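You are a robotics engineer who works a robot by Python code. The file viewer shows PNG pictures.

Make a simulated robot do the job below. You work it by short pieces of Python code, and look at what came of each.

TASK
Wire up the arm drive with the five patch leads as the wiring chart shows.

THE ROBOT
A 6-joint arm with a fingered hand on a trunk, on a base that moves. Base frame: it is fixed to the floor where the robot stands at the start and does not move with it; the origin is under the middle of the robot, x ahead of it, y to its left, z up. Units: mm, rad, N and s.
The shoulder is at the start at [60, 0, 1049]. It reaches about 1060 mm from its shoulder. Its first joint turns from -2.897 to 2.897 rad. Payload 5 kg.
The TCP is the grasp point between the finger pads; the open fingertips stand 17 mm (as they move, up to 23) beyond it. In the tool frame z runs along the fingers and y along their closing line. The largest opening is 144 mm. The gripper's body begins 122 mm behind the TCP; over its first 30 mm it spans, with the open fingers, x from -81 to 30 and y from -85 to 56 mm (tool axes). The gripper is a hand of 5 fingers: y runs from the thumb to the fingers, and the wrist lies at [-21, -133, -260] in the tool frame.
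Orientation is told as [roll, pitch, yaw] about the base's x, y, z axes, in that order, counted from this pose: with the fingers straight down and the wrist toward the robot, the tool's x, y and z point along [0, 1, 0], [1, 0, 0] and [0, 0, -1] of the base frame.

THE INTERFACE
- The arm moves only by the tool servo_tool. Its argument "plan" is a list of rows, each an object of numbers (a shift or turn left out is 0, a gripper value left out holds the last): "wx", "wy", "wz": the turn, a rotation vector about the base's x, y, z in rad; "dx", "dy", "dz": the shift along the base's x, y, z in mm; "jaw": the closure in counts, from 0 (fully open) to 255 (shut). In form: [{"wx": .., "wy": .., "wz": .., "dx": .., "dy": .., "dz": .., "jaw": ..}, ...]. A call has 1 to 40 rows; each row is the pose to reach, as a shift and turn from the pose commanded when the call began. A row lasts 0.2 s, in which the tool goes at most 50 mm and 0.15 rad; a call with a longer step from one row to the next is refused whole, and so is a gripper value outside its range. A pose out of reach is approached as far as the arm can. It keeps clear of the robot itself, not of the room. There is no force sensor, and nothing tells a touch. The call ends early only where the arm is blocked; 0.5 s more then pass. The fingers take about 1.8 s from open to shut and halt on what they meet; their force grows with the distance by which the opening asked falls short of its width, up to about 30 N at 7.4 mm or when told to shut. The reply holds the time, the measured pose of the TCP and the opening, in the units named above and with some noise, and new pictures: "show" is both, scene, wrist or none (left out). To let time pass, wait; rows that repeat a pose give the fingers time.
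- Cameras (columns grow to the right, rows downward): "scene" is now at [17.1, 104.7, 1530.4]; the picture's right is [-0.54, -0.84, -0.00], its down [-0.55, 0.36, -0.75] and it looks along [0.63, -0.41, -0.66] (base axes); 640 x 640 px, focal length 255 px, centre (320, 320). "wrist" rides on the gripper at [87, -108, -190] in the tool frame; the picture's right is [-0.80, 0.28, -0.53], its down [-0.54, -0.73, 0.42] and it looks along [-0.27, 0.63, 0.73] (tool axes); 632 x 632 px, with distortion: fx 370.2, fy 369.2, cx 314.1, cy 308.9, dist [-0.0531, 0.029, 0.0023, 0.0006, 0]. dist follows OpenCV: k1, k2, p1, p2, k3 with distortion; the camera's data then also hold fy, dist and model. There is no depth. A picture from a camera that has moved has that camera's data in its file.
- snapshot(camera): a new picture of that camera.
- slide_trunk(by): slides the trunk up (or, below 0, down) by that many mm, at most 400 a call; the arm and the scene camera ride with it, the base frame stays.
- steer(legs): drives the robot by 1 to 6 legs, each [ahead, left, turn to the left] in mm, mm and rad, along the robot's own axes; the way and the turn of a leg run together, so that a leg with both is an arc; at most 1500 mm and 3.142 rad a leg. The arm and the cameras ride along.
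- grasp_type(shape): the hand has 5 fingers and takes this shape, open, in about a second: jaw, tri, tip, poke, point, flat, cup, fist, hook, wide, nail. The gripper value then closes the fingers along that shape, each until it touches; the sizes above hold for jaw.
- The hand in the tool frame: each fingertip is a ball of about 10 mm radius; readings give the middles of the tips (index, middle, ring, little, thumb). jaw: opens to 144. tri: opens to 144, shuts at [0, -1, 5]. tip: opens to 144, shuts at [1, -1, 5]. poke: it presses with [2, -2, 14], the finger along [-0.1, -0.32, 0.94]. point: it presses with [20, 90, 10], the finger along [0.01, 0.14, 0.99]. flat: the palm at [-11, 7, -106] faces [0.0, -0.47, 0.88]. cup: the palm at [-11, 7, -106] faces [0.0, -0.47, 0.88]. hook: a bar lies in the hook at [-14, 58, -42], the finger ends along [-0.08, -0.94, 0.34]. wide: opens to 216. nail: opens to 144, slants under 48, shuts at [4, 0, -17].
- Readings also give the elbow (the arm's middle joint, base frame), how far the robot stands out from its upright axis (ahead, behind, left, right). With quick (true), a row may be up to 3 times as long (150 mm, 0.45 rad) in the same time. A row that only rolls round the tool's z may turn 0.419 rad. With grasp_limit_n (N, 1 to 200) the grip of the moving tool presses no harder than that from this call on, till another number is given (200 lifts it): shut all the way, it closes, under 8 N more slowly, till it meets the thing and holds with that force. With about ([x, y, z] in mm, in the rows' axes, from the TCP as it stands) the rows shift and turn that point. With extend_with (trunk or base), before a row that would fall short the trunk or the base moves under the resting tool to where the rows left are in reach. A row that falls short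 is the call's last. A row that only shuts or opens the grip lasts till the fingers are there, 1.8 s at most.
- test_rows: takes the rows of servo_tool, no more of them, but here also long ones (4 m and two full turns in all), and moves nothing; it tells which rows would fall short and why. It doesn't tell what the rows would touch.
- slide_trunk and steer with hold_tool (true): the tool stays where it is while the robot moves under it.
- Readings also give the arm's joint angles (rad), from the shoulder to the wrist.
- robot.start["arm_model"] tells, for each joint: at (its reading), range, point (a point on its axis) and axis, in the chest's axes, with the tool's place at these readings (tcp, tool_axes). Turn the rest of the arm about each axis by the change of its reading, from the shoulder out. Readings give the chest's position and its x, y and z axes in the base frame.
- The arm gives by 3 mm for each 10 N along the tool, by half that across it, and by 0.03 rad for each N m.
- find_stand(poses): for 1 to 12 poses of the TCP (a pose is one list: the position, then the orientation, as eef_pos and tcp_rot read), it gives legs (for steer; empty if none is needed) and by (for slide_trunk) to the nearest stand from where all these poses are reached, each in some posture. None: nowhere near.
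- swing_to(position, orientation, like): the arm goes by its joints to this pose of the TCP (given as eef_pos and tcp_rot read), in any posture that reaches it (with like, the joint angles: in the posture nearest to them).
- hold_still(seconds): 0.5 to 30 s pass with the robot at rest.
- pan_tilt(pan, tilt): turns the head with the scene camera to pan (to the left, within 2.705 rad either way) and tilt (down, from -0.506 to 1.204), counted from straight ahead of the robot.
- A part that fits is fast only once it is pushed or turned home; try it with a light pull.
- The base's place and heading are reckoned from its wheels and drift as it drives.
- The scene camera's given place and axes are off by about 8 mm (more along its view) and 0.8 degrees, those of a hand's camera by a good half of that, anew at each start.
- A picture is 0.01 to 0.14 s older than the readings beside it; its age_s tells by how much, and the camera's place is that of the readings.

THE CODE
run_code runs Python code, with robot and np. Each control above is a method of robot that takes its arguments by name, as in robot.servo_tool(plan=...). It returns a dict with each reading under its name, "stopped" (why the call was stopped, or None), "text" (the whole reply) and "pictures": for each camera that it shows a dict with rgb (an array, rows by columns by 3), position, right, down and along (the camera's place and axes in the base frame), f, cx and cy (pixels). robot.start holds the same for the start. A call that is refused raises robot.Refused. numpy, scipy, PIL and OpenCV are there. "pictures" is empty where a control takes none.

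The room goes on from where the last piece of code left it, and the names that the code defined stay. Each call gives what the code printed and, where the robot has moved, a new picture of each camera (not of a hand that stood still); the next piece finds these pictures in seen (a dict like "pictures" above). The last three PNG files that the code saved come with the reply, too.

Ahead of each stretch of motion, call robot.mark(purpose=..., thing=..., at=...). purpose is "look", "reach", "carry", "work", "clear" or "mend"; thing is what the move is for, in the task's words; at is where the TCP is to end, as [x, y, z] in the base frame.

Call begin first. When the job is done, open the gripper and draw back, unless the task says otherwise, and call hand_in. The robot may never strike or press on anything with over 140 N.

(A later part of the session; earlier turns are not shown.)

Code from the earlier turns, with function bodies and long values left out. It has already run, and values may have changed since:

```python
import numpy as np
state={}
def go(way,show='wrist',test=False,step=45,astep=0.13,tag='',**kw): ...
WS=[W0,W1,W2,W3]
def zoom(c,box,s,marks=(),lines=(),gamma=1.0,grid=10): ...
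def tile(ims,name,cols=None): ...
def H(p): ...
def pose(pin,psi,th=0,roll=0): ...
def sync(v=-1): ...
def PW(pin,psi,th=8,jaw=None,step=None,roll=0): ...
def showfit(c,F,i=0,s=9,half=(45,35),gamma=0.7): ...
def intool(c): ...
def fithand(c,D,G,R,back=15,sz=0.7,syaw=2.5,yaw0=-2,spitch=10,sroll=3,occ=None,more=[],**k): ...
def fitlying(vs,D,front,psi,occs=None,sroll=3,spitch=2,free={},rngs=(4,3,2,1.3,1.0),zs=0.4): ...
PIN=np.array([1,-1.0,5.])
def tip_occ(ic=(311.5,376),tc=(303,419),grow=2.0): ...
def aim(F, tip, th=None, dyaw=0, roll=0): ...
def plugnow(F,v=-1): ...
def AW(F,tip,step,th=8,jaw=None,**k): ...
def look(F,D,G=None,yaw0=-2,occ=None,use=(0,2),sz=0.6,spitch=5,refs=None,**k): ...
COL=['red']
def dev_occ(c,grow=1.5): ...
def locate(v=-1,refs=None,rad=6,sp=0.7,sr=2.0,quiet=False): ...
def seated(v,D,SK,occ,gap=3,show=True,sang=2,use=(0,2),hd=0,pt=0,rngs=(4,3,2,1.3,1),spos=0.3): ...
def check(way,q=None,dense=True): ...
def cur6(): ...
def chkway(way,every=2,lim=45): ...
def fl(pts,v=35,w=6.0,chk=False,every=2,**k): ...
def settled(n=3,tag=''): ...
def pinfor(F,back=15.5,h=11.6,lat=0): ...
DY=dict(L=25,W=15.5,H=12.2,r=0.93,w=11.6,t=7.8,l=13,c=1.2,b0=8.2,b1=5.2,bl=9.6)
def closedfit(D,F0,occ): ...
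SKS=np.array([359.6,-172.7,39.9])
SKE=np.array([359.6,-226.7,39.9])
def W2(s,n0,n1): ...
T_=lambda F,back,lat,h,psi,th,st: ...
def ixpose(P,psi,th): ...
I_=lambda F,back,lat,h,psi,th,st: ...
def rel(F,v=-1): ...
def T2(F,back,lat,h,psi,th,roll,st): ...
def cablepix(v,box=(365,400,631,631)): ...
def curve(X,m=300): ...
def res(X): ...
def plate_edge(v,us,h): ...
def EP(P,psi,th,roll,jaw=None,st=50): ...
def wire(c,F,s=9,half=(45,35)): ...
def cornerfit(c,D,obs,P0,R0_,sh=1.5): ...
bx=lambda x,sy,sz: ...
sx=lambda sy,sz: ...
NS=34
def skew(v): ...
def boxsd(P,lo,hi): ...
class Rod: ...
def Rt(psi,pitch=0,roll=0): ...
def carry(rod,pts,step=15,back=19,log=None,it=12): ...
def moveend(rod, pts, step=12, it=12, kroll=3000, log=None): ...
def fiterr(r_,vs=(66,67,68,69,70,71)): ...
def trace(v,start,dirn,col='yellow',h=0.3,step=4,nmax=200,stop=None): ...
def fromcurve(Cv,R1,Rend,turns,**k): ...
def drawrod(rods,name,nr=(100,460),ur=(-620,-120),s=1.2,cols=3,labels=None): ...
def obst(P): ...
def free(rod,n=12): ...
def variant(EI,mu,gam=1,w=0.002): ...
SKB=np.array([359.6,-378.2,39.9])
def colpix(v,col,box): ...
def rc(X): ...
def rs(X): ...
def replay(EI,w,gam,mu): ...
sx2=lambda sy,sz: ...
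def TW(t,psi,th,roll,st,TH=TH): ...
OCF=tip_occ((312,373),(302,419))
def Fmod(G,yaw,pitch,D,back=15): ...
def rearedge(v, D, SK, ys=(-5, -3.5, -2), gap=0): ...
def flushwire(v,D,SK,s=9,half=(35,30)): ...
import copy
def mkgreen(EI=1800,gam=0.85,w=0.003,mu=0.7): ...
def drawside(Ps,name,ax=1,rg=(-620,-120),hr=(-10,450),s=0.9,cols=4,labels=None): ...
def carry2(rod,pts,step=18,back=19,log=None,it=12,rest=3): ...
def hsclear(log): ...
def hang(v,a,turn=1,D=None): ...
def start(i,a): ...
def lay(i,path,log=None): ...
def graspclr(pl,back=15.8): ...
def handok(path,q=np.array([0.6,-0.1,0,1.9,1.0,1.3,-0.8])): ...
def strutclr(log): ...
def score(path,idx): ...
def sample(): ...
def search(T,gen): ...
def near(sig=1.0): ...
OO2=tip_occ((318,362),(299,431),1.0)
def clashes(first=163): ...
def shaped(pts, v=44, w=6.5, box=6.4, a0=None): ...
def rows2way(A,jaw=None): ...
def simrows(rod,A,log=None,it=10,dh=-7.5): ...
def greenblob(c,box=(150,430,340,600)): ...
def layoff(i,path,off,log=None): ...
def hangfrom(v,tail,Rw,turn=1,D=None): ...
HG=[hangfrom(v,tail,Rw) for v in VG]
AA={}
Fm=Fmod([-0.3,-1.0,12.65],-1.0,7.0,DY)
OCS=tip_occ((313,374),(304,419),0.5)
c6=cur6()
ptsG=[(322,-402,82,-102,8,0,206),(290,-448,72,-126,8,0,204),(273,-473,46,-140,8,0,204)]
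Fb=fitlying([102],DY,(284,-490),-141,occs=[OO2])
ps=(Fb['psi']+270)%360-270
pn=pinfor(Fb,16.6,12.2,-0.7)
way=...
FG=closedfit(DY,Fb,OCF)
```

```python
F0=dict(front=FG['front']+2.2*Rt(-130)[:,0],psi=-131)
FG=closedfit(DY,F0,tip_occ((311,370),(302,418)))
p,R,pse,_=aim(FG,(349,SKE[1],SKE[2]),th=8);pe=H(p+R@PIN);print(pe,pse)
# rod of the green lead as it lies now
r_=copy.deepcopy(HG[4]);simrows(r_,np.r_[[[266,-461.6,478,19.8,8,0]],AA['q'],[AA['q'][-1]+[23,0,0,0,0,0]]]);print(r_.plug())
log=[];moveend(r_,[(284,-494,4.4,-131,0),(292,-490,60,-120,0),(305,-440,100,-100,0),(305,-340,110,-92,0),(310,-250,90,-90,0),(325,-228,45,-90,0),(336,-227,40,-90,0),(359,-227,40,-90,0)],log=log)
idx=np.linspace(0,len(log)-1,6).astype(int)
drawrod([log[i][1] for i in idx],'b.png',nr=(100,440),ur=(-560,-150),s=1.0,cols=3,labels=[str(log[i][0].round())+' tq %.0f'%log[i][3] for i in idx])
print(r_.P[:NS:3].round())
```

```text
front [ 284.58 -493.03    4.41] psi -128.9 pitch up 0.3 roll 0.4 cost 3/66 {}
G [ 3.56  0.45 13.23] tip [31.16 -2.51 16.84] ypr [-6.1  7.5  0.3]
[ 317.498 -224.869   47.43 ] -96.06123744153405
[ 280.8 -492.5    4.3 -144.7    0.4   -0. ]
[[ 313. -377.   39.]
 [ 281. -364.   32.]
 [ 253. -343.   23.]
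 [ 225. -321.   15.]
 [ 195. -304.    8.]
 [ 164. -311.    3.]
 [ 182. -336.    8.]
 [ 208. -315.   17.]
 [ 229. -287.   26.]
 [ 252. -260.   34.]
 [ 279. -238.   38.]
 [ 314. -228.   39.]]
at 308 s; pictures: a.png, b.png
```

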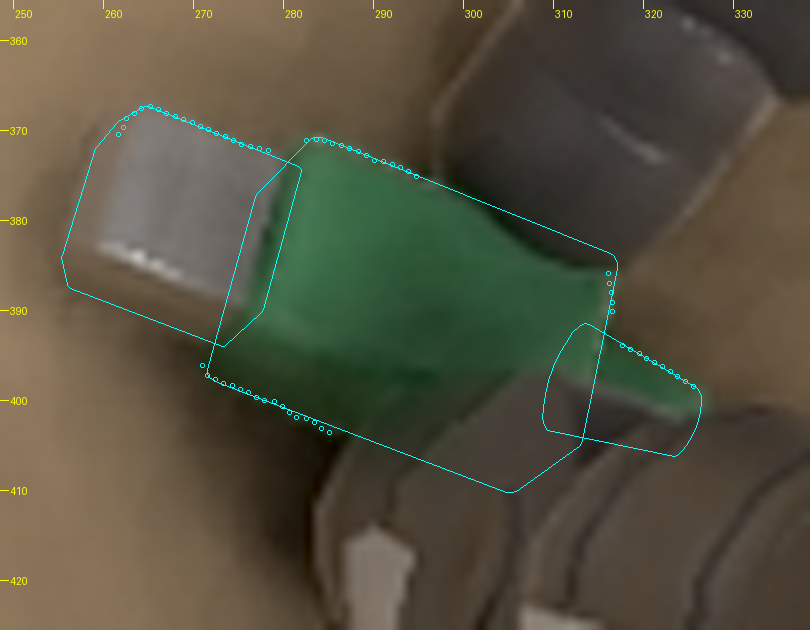

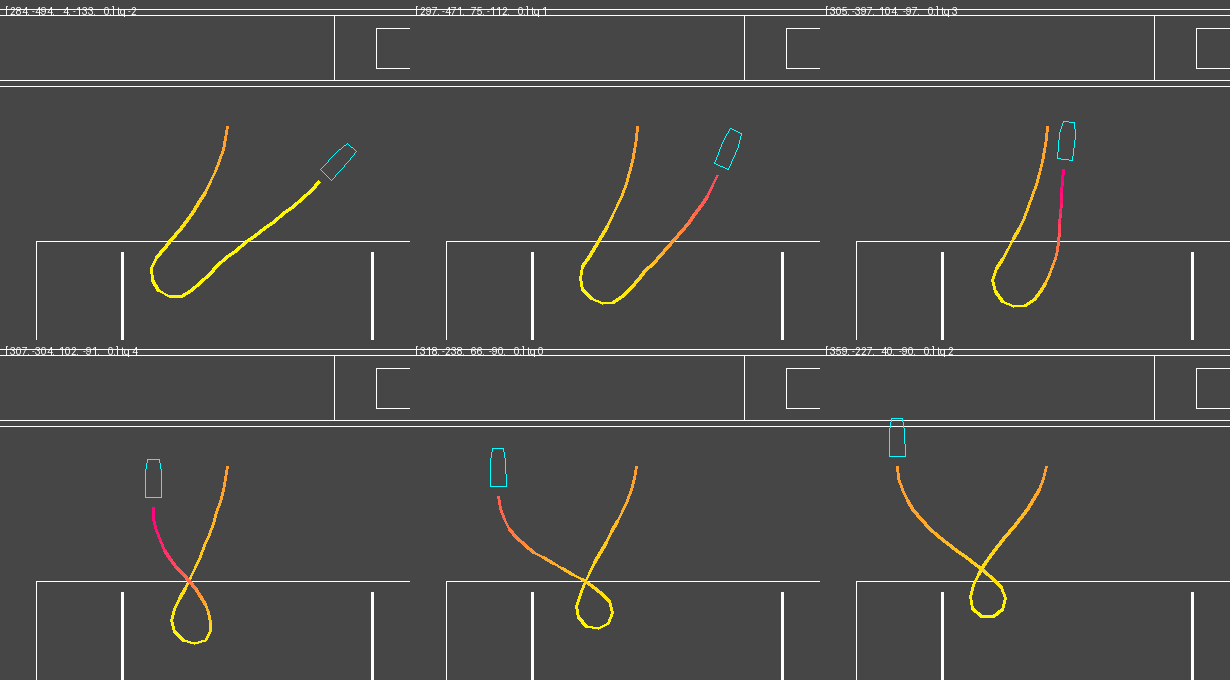

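```python
pts=[(273,-480,30,-132,8,0),(280,-472,68,-120,8,0),(291,-425,100,-104,8,0),(293,-340,106,-97,8,0),(299,-256,88,-96,8,0),(310,-227,56,-96,8,0),(pe[0]-1,pe[1],pe[2],pse,8,0)]
fl(pts,v=30,w=7,chk=True,every=2)
robot.mark(purpose='carry',thing='second plug of the green lead, to the arm controller ELBOW',at=[float(x) for x in p])
fl(pts,v=30,w=7,tag='g2 front');settled()
print(state['r']['fingertips'])
FG2=look(FG,DY,refs=[56,60],occ=OCF,use=(0,1,2),sz=0.4,rngs=(4,3,2,1.3,1.0));sync()
c=WS[-1]
tile([showfit(intool(c),FG2,0,s=8),wire(intool(c),FG2,s=8)],'a.png')
```

```text
15 rows
0 [ 272. -480.   21.] [-0.15  0.67  0.    2.02 -0.89  1.18  2.65] err 0 {'units': '43(2)'}
2 [ 278. -475.   60.] [-0.19  0.54  0.    2.1  -0.97  1.18  2.56] err 0 {}
4 [ 288. -446.   92.] [-0.27  0.43  0.    2.17 -1.05  1.15  2.46] err 0 {}
6 [ 292. -397.  103.] [-0.38  0.4   0.    2.18 -1.06  1.16  2.42] err 0 {}
8 [ 293. -339.  106.] [-0.5   0.43  0.    2.12 -1.03  1.22  2.41] err 0 {'chart': '44(11)'}
10 [ 296. -281.   97.] [-0.61  0.51  0.    2.02 -0.99  1.28  2.42] err 0 {}
12 [ 304. -235.   70.] [-0.67  0.63  0.    1.9  -0.97  1.3   2.44] err 0 {'units': '43(0)'}
14 [ 316. -225.   47.] [-0.67  0.71  0.    1.83 -0.96  1.29  2.46] err 0 {'units': '29(0)'}
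t 312.3 T [ 313.7 -226.9   50.4] err [-1.3 -1.  -1.8] [-2. -1. -0.] w 12.7 q [-0.677, 0.71, 0.0, 1.829, -0.967, 1.293, 2.461]
W 104
settled after 1 d 0.0026
[[1.3, 14.6, 5.0], [-11.5, -2.9, -84.6], [-35.9, -5.0, -94.2], [-53.0, -7.8, -100.8], [2.8, -16.8, 3.6]]
locate 104 specks 13 obs 58 med 1.12 dp [-0.014  0.589 -0.084 -1.517  1.299 -0.471] sd [0.107 0.1   0.251 0.62  0.694 0.305]
pin [ 315.34 -225.41   45.14] psi -96.09 th 8.28 roll 0.21
G [ 3.37  0.71 13.2 ] tip [31.1   3.32 16.15] ypr [5.3 6.1 1.3] sd [0.28 0.56 1.03 2.88 3.6  2.3 ] cost 6/61
tip [ 346.09 -233.06   38.45] heading left -11.4 pitch up 2.2 roll 1.3
at 312 s; pictures: scene, wrist, a.png
```

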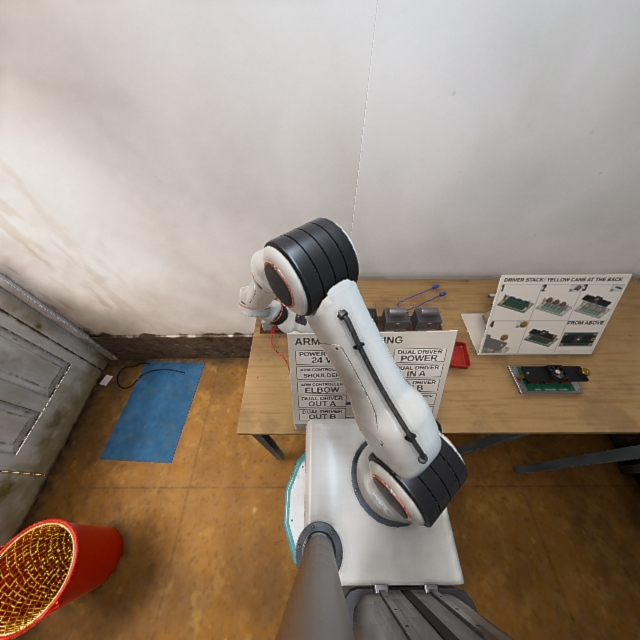

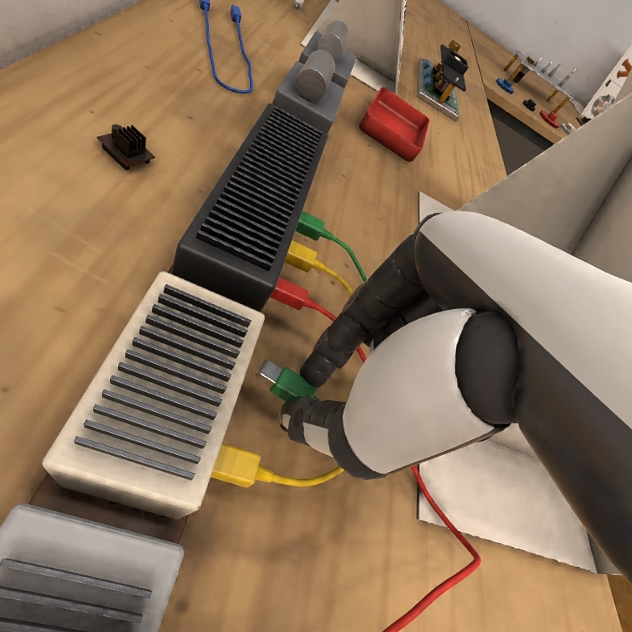

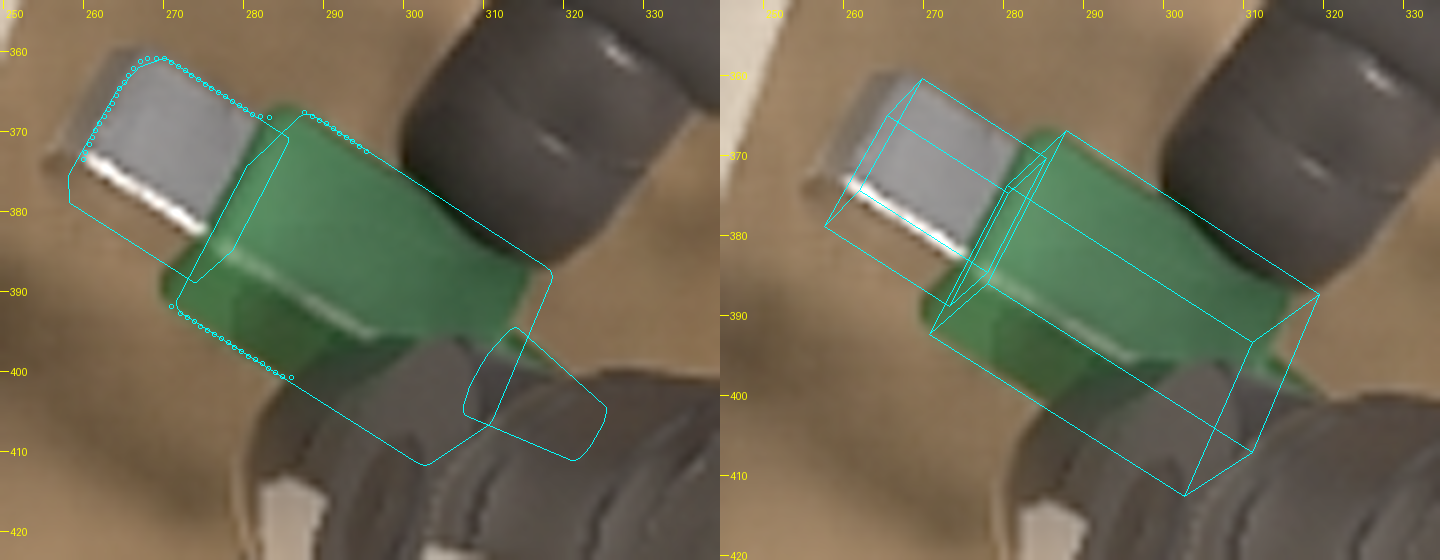

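```python
locate(refs=[56,57,58,62,63,85]);sync()
OC3=tip_occ((313,372),(299,417))
FG2=fithand(WS[-1],DY,FG2['G']+[2.1,0.2,0],FG2['R'],sz=0.4,syaw=20,spitch=5,sroll=4,occ=OC3,use=(0,1,2),rngs=(2,1.5,1.3,1.0));plugnow(FG2)
c=WS[-1]
COL[0]='yellow';Fs=seated(-1,DY,SKS,np.zeros((632,632),bool),gap=0.5,sang=2,use=(0,2),spos=1.5);COL[0]='green'
tile([showfit(intool(c),FG2,0,s=8),showfit(c,Fs,0,s=8)],'a.png')
```

```text
locate 104 specks 13 obs 129 med 0.8 dp [ 0.001  0.661 -0.238 -1.97   1.358 -0.473] sd [0.101 0.098 0.227 0.547 0.688 0.312]
pin [ 315.34 -225.34   44.98] psi -96.09 th 8.28 roll 0.23
G [ 5.38  0.71 13.06] tip [33.11  3.24 16.  ] ypr [5.2 6.1 0.1] sd [0.15 0.54 0.92 2.27 3.18 1.95] cost 5/79
tip [ 348.07 -233.12   38.74] heading left -11.3 pitch up 2.2 roll 0.1
front [ 358.91 -171.86   39.49] gap 0.69 +- 0.36 heading 0.8 pitch -0.1 roll -0.1 n 113 cost 18
in tool: axis at x=1 [  1.   -54.38  10.24] back 37.2 ypr [-6.9  8.4  0.1]
at 312 s; pictures: a.png
```

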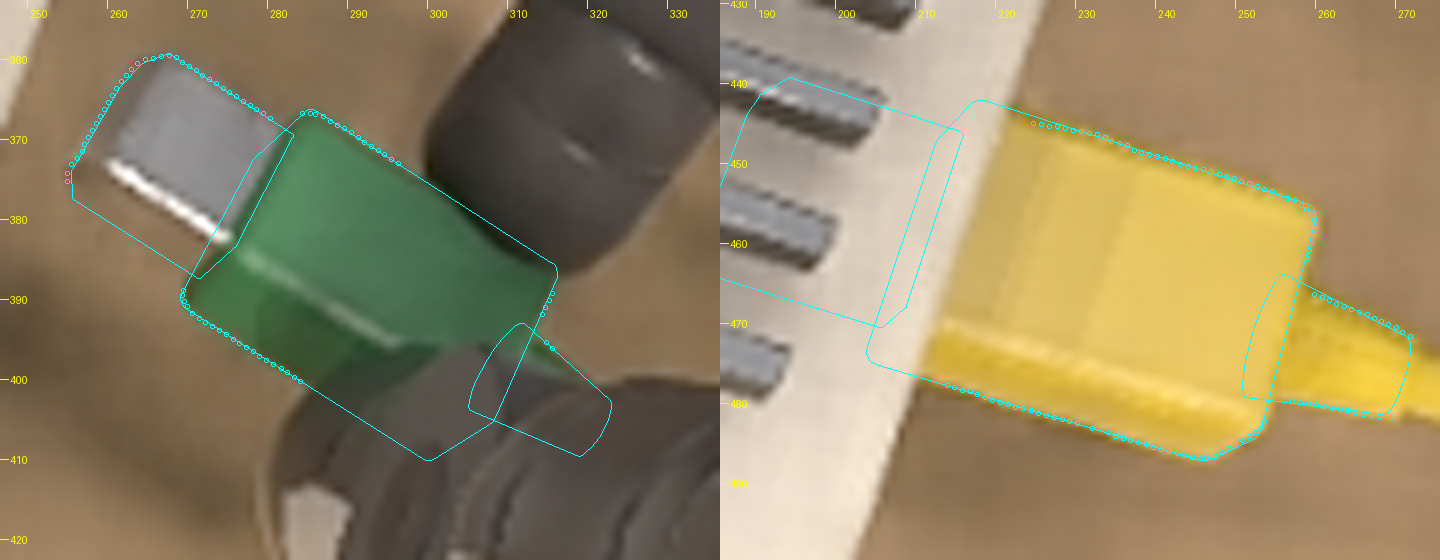

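```python
way=[AW(FG2,(350.5,SKE[1]-2.5,SKE[2]-0.3),50,th=7,dyaw=-6),AW(FG2,(353.5,SKE[1]+0.2,SKE[2]),50,th=6.5,dyaw=-2),AW(FG2,(356,SKE[1]+0.6,SKE[2]),50,th=6.5,dyaw=-1),AW(FG2,(363.5,SKE[1]+0.6,SKE[2]),1.9,th=6.5,dyaw=-1)]
check(way)
robot.mark(purpose='work',thing='second plug of the green lead, into the arm controller ELBOW',at=[float(x) for x in AW(FG2,(372.6,SKE[1],SKE[2]),50,th=6.5)[0]])
go(way,tag='g2 in1');settled();print(state['r']['fingertips'])
locate(refs=[56,57,58,104]);c=WS[-1];print(cur6())
FG3=fithand(c,DY,FG2['G'],FG2['R'],sz=0.4,syaw=20,spitch=5,sroll=4,occ=OC3|dev_occ(c,2.5),use=(0,1,2),rngs=(4,3,2,1.3,1.0));plugnow(FG3)
tile([showfit(intool(c),FG3,0,s=8),zoom(c,(220,330,360,440),5,gamma=0.6)],'a.png')
```

```text
[ 317. -224.   47.] [-0.68  0.69  0.    1.86 -0.99  1.25  2.42] err 0 {'units': '30(0)'}
[ 320. -224.   47.] [-0.68  0.68  0.    1.88 -1.02  1.22  2.39] err 0 {'units': '25(4)'}
[ 323. -224.   47.] [-0.67  0.68  0.    1.88 -1.02  1.21  2.38] err 0 {'units': '22(4)'}
[ 330. -224.   47.] [-0.67  0.69  0.    1.86 -1.03  1.21  2.37] err 0 {'units': '15(4)'}
t 314.2 T [ 326.2 -227.3   52.1] err [-2.8 -1.4  0. ] [-0.  8. -7.] w 12.4 q [-0.663, 0.689, 0.0, 1.854, -1.023, 1.225, 2.353]
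W 105
settled after 1 d 0.0030
[[2.1, 15.1, 4.8], [-12.2, -2.7, -82.4], [-34.5, -6.5, -93.3], [-52.9, -6.7, -100.1], [0.1, -16.6, 4.1]]
locate 105 specks 14 obs 161 med 0.69 dp [-0.024  0.533 -1.132 -0.489 -0.224  0.894] sd [0.067 0.082 0.171 0.379 0.627 0.274]
pin [ 328.37 -225.55   48.18] psi -86.13 th 6.13 roll 0.16
[np.float64(330.1261493960834), np.float64(-224.2900681916965), np.float64(47.19757260706672), np.float64(-85.8189499257854), np.float64(6.499999999999999), np.float64(0.0)]
G [ 3.2   0.35 13.07] tip [30.85 -1.7  16.95] ypr [-4.2  8.  -1.5] sd [0.19 0.52 0.99 2.03 3.39 1.8 ] cost 5/51
tip [ 359.21 -222.79   39.49] heading left 8.1 pitch up -1.9 roll -1.6
at 314 s; pictures: scene, wrist, a.png
```

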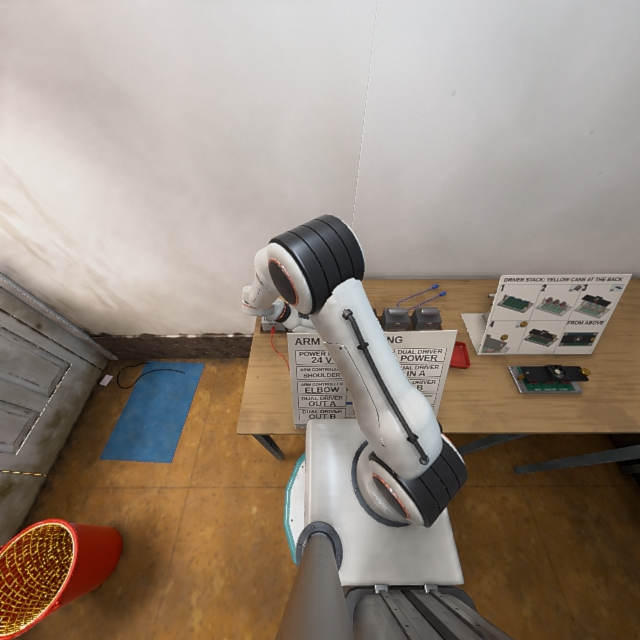

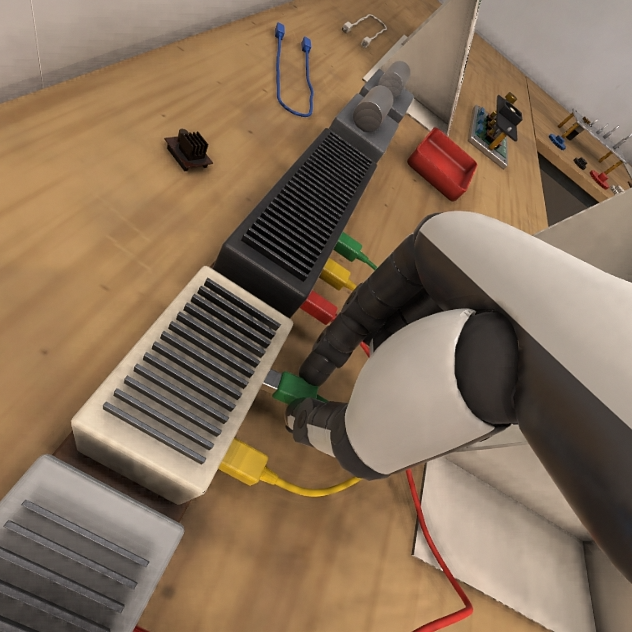

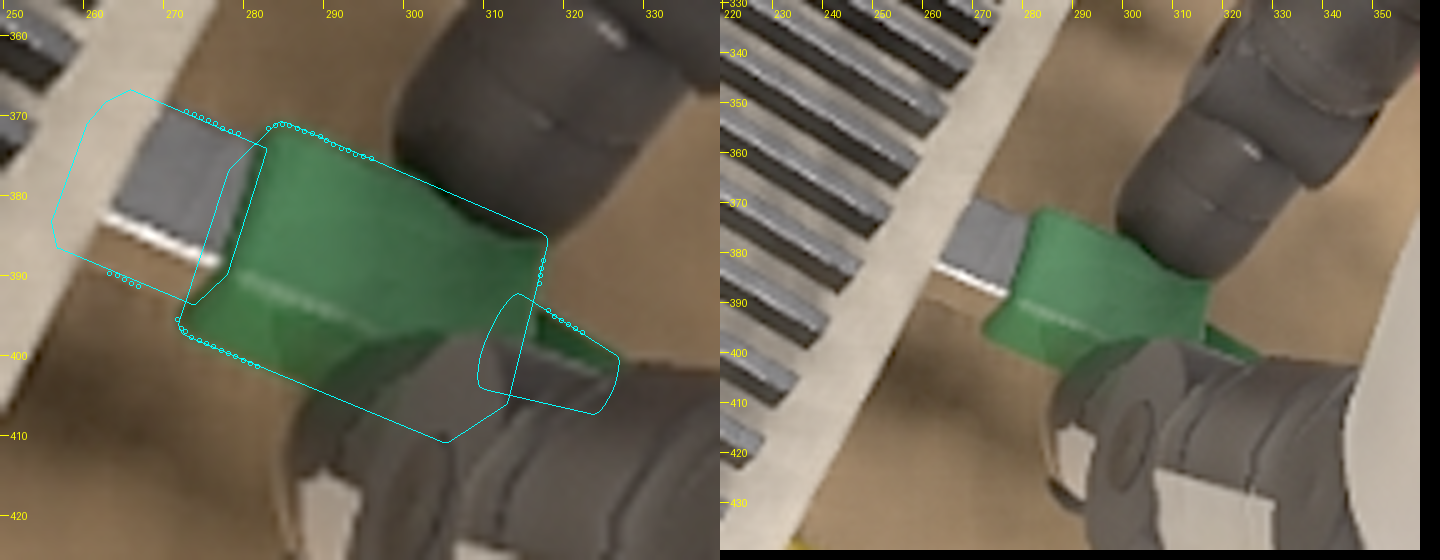

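```python
robot.mark(purpose='mend',thing='second plug of the green lead, at the arm controller ELBOW',at=[float(x) for x in AW(FG3,(358,SKE[1],SKE[2]),50,th=7.5)[0]])
way=[AW(FG3,(358.3,SKE[1]+4.5,SKE[2]-0.6),50,th=6.8,dyaw=7),AW(FG3,(357.6,SKE[1]+2.2,SKE[2]-0.4),50,th=7.3,dyaw=3),AW(FG3,(357.8,SKE[1]+0.8,SKE[2]-0.2),50,th=7.5,dyaw=0.5)]
go(way,tag='g2 realign');settled();print(state['r']['fingertips'])
locate(refs=[56,57,104,105]);c=WS[-1];print(cur6())
FG4=fithand(c,DY,FG3['G'],FG3['R'],sz=0.4,syaw=20,spitch=5,sroll=4,occ=OC3|dev_occ(c,2.5),use=(0,1,2),rngs=(4,3,2,1.3,1.0));plugnow(FG4)
tile([showfit(intool(c),FG4,0,s=8),zoom(c,(220,330,360,440),5,gamma=0.6)],'a.png')
```

```text
t 315.3 T [ 324.6 -225.8   54.5] err [-0.5 -0.2  2. ] [-0.  6.  0.] w 11.4 q [-0.661, 0.712, 0.0, 1.806, -0.981, 1.295, 2.4]
W 106
settled after 1 d 0.0030
[[1.1, 15.0, 4.8], [-12.0, -3.4, -84.3], [-36.1, -6.3, -94.0], [-53.0, -6.7, -101.1], [1.1, -17.3, 3.8]]
locate 106 specks 12 obs 147 med 0.49 dp [ 0.265 -0.807  0.049 -2.123  0.191  1.462] sd [0.06  0.098 0.201 0.445 0.633 0.283]
pin [ 326.92 -224.44   49.18] psi -93.69 th 7.33 roll 0.15
[np.float64(326.6624104104094), np.float64(-224.59321472067438), np.float64(47.65268713077751), np.float64(-93.68451450731607), np.float64(7.4999999999999964), np.float64(0.0)]
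G [ 4.12 -0.22 13.09] tip [31.9  -0.58 16.54] ypr [-0.7  7.1 -1.1] sd [0.21 0.46 0.95 2.07 3.14 1.73] cost 2/48
tip [ 358.95 -226.95   41.68] heading left -3.0 pitch up 0.2 roll -1.3
at 315 s; pictures: scene, wrist, a.png
```

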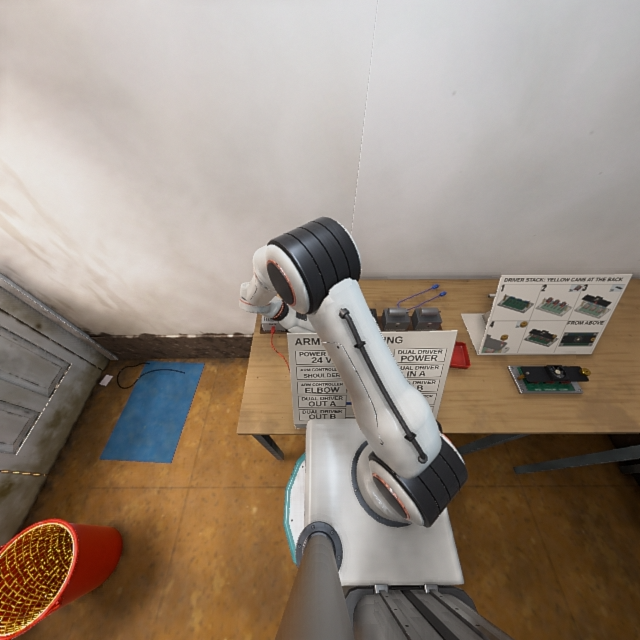

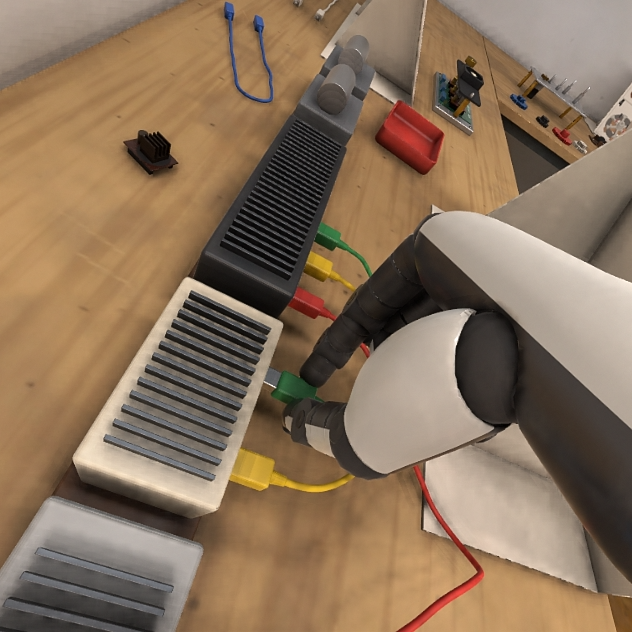

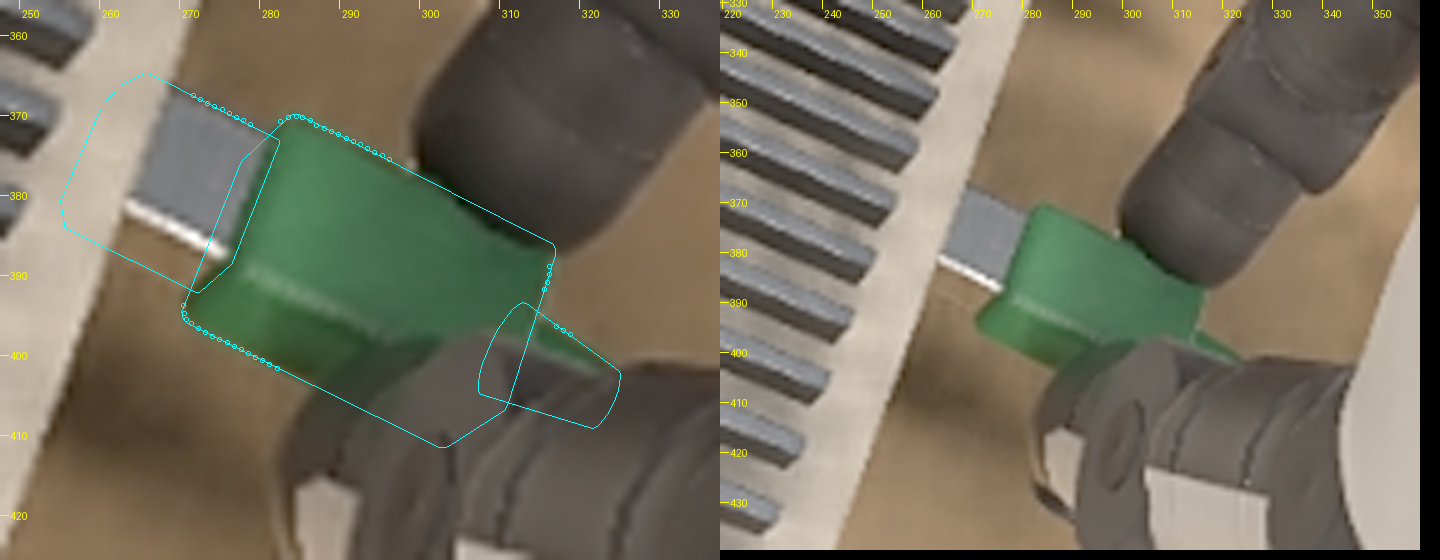

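```python
c6=cur6();a=np.array(c6[:3])
way=[PW(a+[-0.2,0.2,-1.7],c6[3],7.5,None,50),PW(a+[0.3,0.2,-1.7],c6[3],7.5,None,50),PW(a+[6,0.2,-1.7],c6[3],7.5,None,1.5)]
robot.mark(purpose='work',thing='second plug of the green lead, into the arm controller ELBOW',at=[float(x) for x in AW(FG4,(372.6,SKE[1],SKE[2]),50,th=7.5)[0]])
go(way,tag='g2 in2');settled();print(state['r']['fingertips'])
locate(refs=[56,57,105,106]);c=WS[-1];print(cur6())
FG5=fithand(c,DY,FG4['G'],FG4['R'],sz=0.4,syaw=20,spitch=5,sroll=4,occ=OC3|dev_occ(c,2.5),use=(0,1,2),rngs=(4,3,2,1.3,1.0));plugnow(FG5)
tile([showfit(intool(c),FG5,0,s=8),zoom(c,(220,330,360,440),5,gamma=0.6)],'a.png')
```

```text
t 317.0 T [ 328.9 -225.4   52.5] err [-2.   0.3  1.7] [ 2.  9. -1.] w 12.6 q [-0.658, 0.724, 0.0, 1.791, -0.981, 1.3, 2.391]
W 107
settled after 1 d 0.0028
[[2.6, 15.3, 5.6], [-12.0, -3.5, -83.5], [-36.4, -6.4, -93.5], [-53.2, -6.9, -99.9], [0.4, -16.0, 3.6]]
locate 107 specks 12 obs 192 med 0.66 dp [ 0.251  0.361 -0.064 -1.001 -3.906  1.366] sd [0.054 0.085 0.18  0.407 0.689 0.279]
pin [ 330.97 -224.05   47.17] psi -93.72 th 7.28 roll 0.15
[np.float64(332.6624104104094), np.float64(-224.3932147206744), np.float64(45.952687130777235), np.float64(-93.68451450731607), np.float64(7.4999999999999964), np.float64(0.0)]
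G [ 3.79  0.26 13.11] tip [31.54 -0.95 16.63] ypr [-2.5  7.2 -1.3] sd [0.23 0.51 1.01 2.29 3.42 1.85] cost 3/39
tip [ 362.67 -226.18   39.51] heading left -1.2 pitch up 0.0 roll -1.4
at 317 s; pictures: scene, wrist, a.png
```

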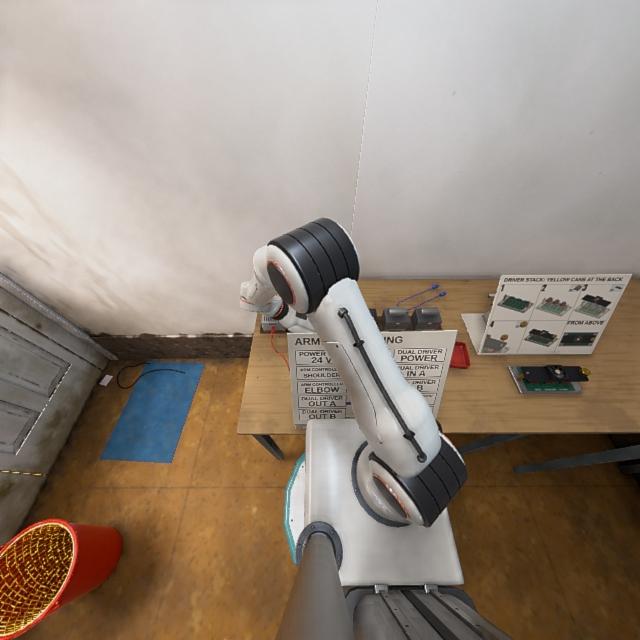

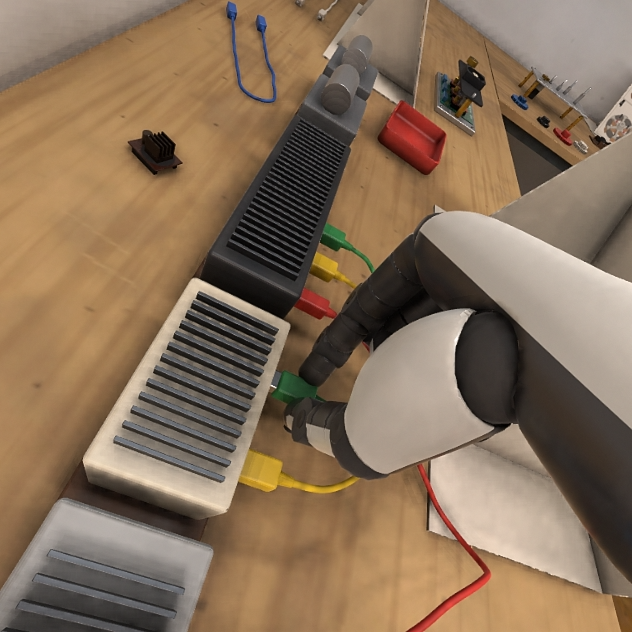

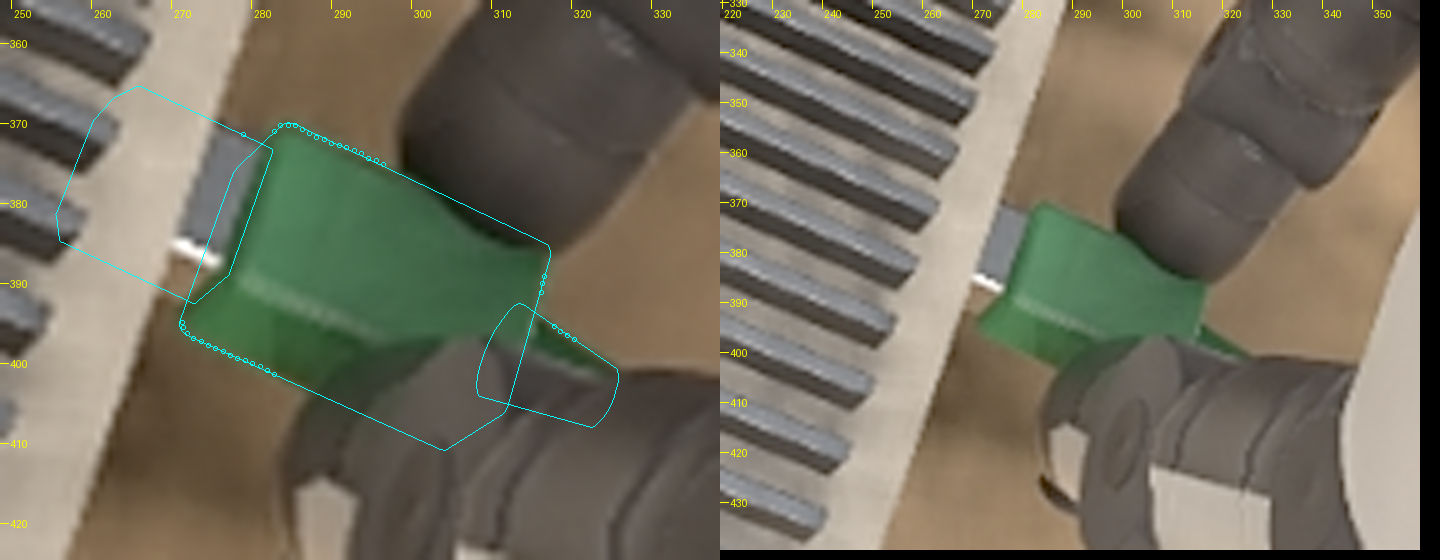

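```python
def pwalk(seq,n0,n1,u0,u1,h,psi,th,av=2.1,al=1.5):
    off=dict(U=(0,av),D=(0,-av),L=(al,0),R=(-al,0),C=(0,0));S=W2(seq,n0,n1);out=[]
    for k,(ch,n) in enumerate(S):
        uu=u0+(u1-u0)*min(1,(k+1)/6);out.append(PW((n,uu+off[ch][0],h+off[ch][1]),psi,th,None,50,0))
    return out
way=[PW((334.5,-224.3,46.2),-93.4,7.5,None,50)]+pwalk('LDURLDULDU',336.3,349,-224.3,-222.9,46.4,-93.2,7.6)
go(way,tag='g2 in3');settled();print(state['r']['fingertips'])
locate(refs=[57,60,106,107]);print(cur6())
SKE2=SKE+[0,0.5,-0.2]
Fs=seated(-1,DY,SKE2,tip_occ((311,372),(303,418),0.5),gap=1,sang=3,use=(0,1,2));print(rearedge(-1,DY,SKE2,ys=(-5,-4,-3,-2,-1)))
COL[0]='yellow';print('yellow',rearedge(-1,DY,SKS+[0,0.8,-0.2],ys=(-6,-5,5,6)));COL[0]='green'
```

```text
t 321.9 T [ 335.2 -225.7   50.5] err [-12.2   0.4  -0.7] [  2.  14. -26.] w 9.1 q [-0.642, 0.745, 0.0, 1.754, -0.977, 1.318, 2.37]
W 108
settled after 1 d 0.0024
[[16.1, 11.1, 5.0], [-12.0, -3.5, -83.5], [-36.7, -5.1, -93.6], [-52.8, -7.6, -101.6], [4.7, -14.2, 4.0]]
locate 108 specks 11 obs 150 med 0.44 dp [ 0.224  0.663 -0.153 -0.061 -0.993  3.132] sd [0.065 0.098 0.193 0.454 0.642 0.291]
pin [ 338.11 -225.8    45.58] psi -94.53 th 6.89 roll 0.18
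[np.float64(348.99999999999994), np.float64(-222.89999999999998), np.float64(46.39999999999975), np.float64(-93.2), np.float64(7.599999999999996), np.float64(0.0)]
front [ 358.39 -226.2    39.7 ] gap 1.21 +- 0.46 heading 0.1 pitch -0.0 roll 0.1 n 3 cost 0
in tool: axis at x=1 [ 1.   -0.64 10.92] back 19.6 ypr [-4.6  6.9  0.3]
[ 1.05  0.9   0.65  0.5  -0.1 ]
yellow [0.8  0.75 1.1  0.9 ]
at 322 s; pictures: scene, wrist, a.png
```

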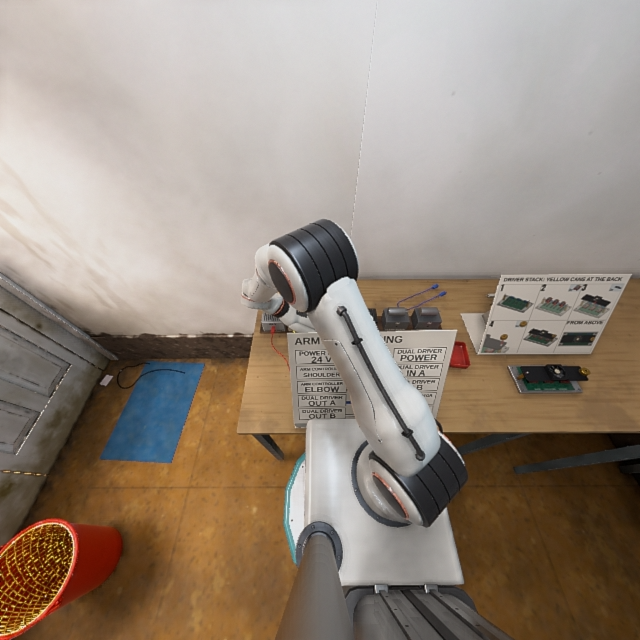

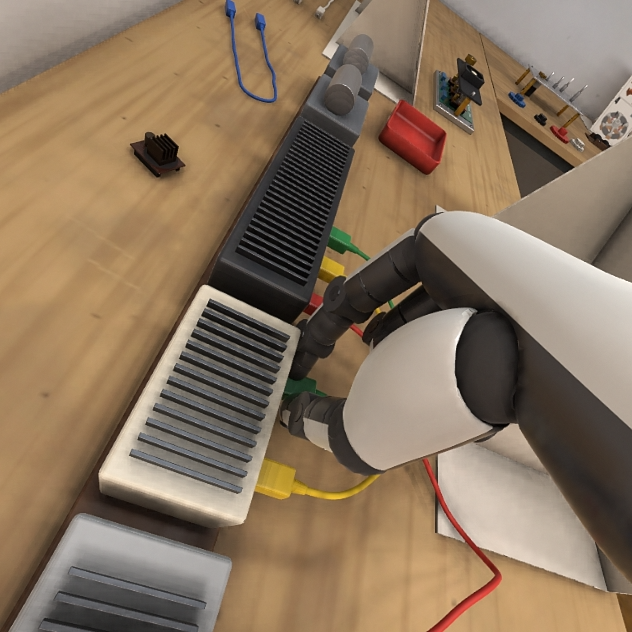

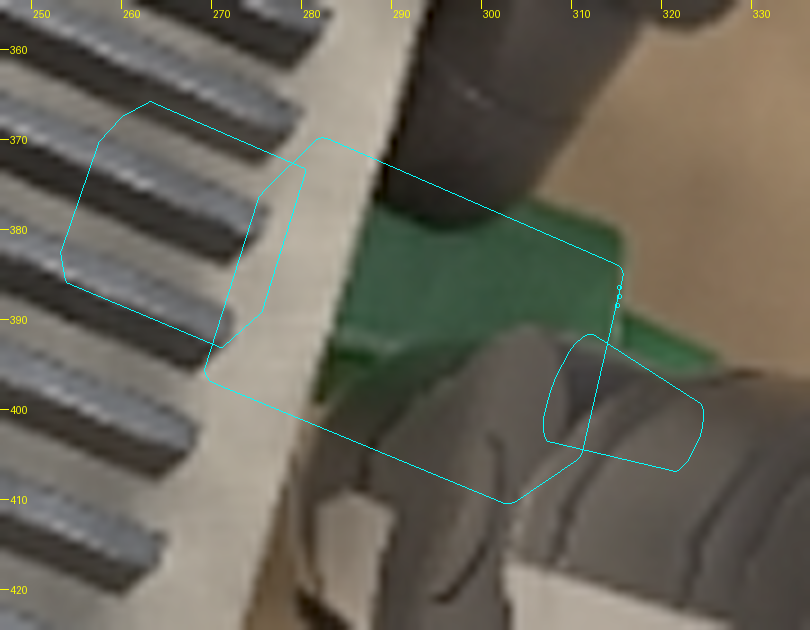

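```python
print(state['r']['text'][:1500])
c2=robot.snapshot(camera='wrist')['pictures']['wrist']
tile([zoom(WS[107],(240,220,440,480),3.4,gamma=0.6),zoom(c2,(240,220,440,480),3.4,gamma=0.6)],'a.png')
sc=robot.snapshot(camera='scene')['pictures']['scene'];zoom(sc,(220,240,340,380),7,gamma=0.8).save('b.png')
chkway([(WS[-1]['tp'],WS[-1]['tR'])],1,lim=80)
```

```text
time_s: 321.9
eef_pos: [917.7, 17.2, 850.5]
tcp_rot: [0.119, -0.002, -1.839]
width: 9.1
shape: tip
fingertips: [[16.1, 11.1, 5.0], [-12.0, -3.5, -83.5], [-36.7, -5.1, -93.6], [-52.8, -7.6, -101.6], [4.7, -14.2, 4.0]]
joint angles: [-0.642, 0.745, 0.0, 1.754, -0.977, 1.318, 2.37]
elbow: [654.9, 35.7, 1411.8]
joints allow a turn about the tool's z of: [1.571, -1.745]
trunk travel left (down, up): [-588.0, 2.0]
robot x, y, heading: [359.3, -71.2, -0.184]
stands out: [627.0, 319.0, 394.0, 319.0]
chest position: [354.7, -70.6, 1178.1]
chest axes: [[0.9828, -0.1845, 0.0006], [0.1845, 0.9828, -0.001], [-0.0004, 0.0011, 1.0]]
head pan, tilt: [0.002, 0.949]
0 [ 338. -226.   46.] [-0.65  0.74  0.    1.77 -0.98  1.31  2.38] err 0 {'chart': '70(16)', 'units': '7(0)'}
at 322 s; pictures: a.png, b.png
```

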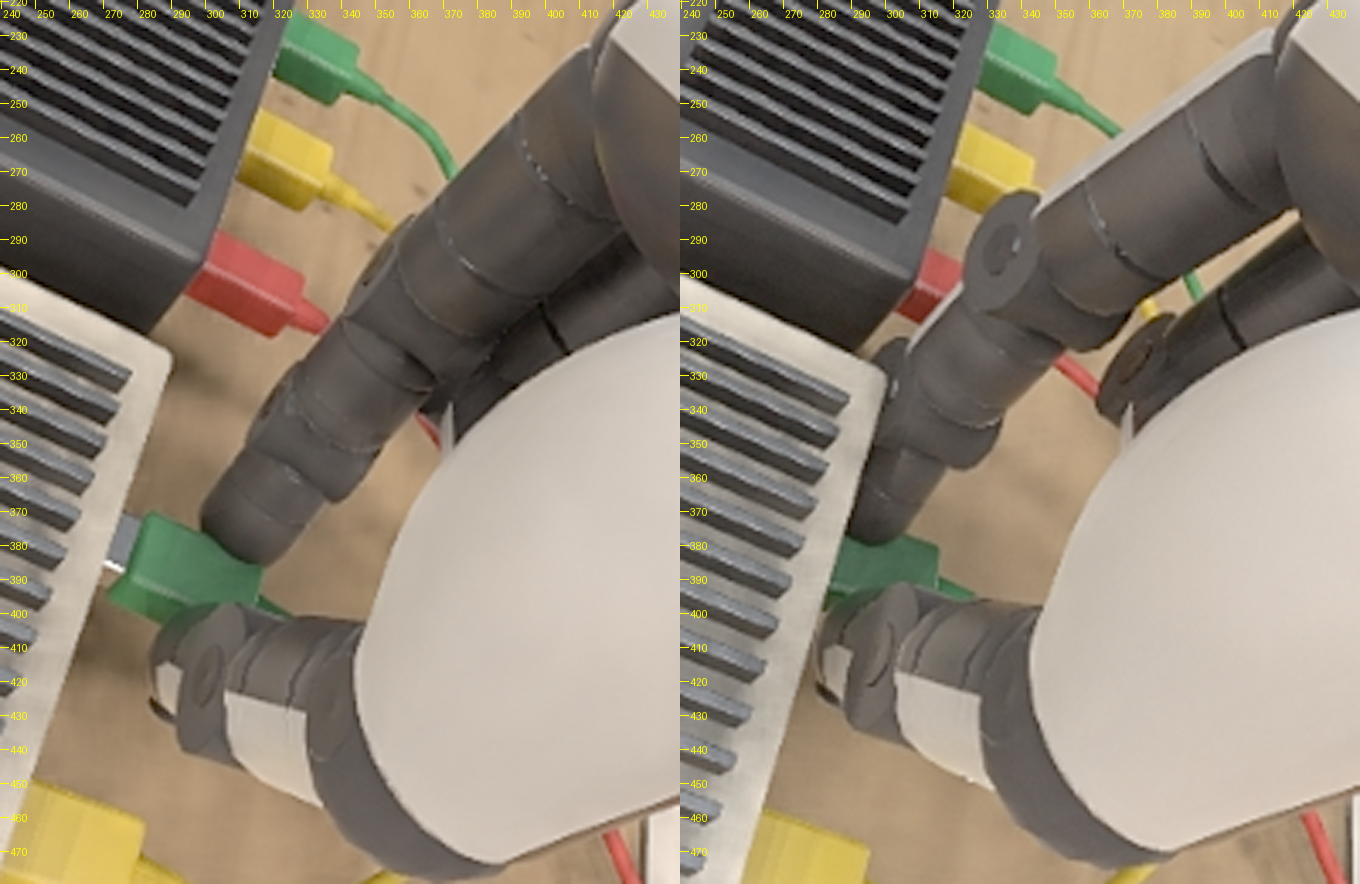

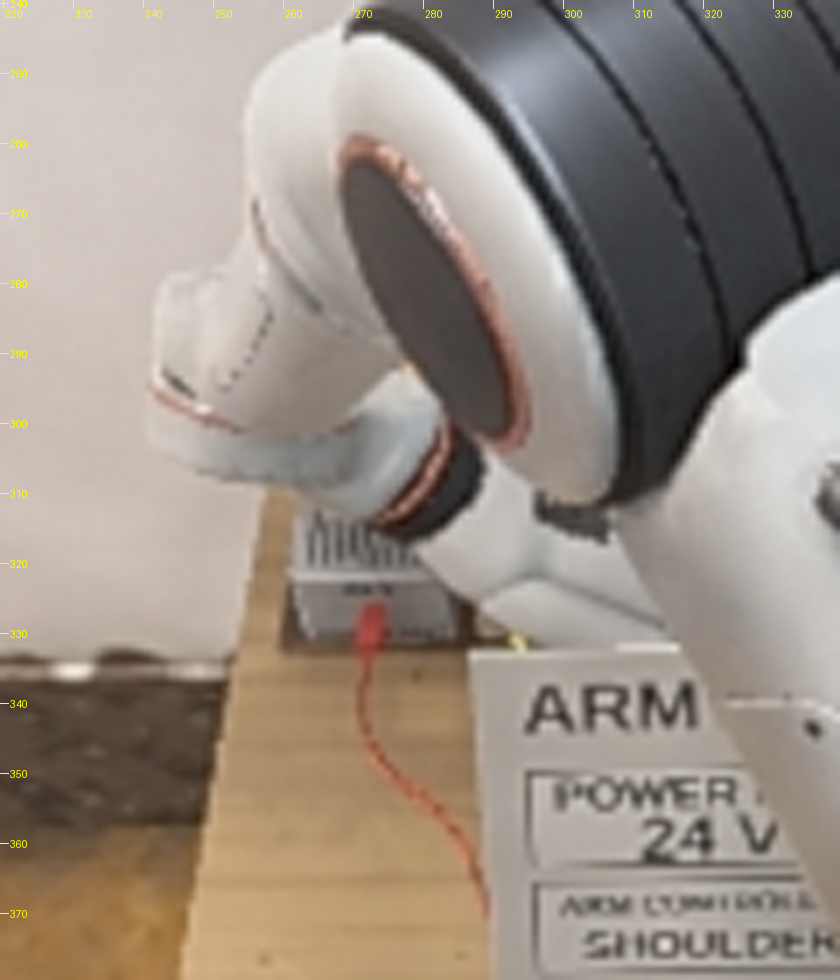

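```python
robot.mark(purpose='mend',thing='second plug of the green lead, in the arm controller ELBOW',at=[float(x) for x in pose((342,-225.3,47),-92.5,7.5)[0]])
state['jaw']=None
way=[PW((343.5,-224,46.6),-93,7.5,211,50),PW((341.5,-225,46.6),-92.5,7.5,211,50),PW((341.5,-225.2,46.6),-92.5,7.5,211,50),PW((341.5,-225.2,46.6),-92.5,7.5,211,50)]
go(way,tag='g2 relax');settled();print(state['r']['fingertips'])
locate(refs=[57,60,106,107]);print(cur6())
OO3=tip_occ((318,364),(299,428),0.5)
Fs=seated(-1,DY,SKE2,OO3,gap=1,sang=3,use=(0,1,2),spos=0.8);print(rearedge(-1,DY,SKE2,ys=(-6,-5,-4,4,5)))
COL[0]='yellow';print('yellow',rearedge(-1,DY,SKS+[0,0.8,-0.2],ys=(-6,-5,5,6)));COL[0]='green'
```

```text
t 323.2 T [ 339.4 -225.8   53.5] err [-0.3  0.4  2.1] [ 0.  2. -3.] w 26.1 q [-0.648, 0.735, 0.0, 1.772, -0.997, 1.293, 2.377]
W 109
settled after 1 d 0.0026
[[-0.7, 26.3, 5.8], [-11.6, -4.9, -68.3], [-34.4, -9.1, -83.4], [-52.0, -9.5, -93.3], [0.4, -24.0, 4.4]]
locate 109 specks 12 obs 140 med 0.39 dp [-1.883 -0.032 -0.156 -1.861 -0.79   0.587] sd [0.064 0.099 0.19  0.425 0.655 0.279]
pin [ 342.62 -224.28   47.07] psi -92.70 th 7.48 roll 0.07
[np.float64(341.49999999999994), np.float64(-225.2), np.float64(46.599999999999795), np.float64(-92.49999999999999), np.float64(7.4999999999999964), np.float64(0.0)]
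front [ 358.43 -226.49   39.86] gap 1.17 +- 0.34 heading 0.1 pitch -4.6 roll -3.0 n 70 cost 10
in tool: axis at x=1 [ 1.    1.2  11.04] back 15.2 ypr [-2.8 12.1 -3.2]
[1.45 1.55 1.55 3.95 2.45]
yellow [0.6  0.75 1.25 0.9 ]
at 323 s; pictures: scene, wrist, a.png
```

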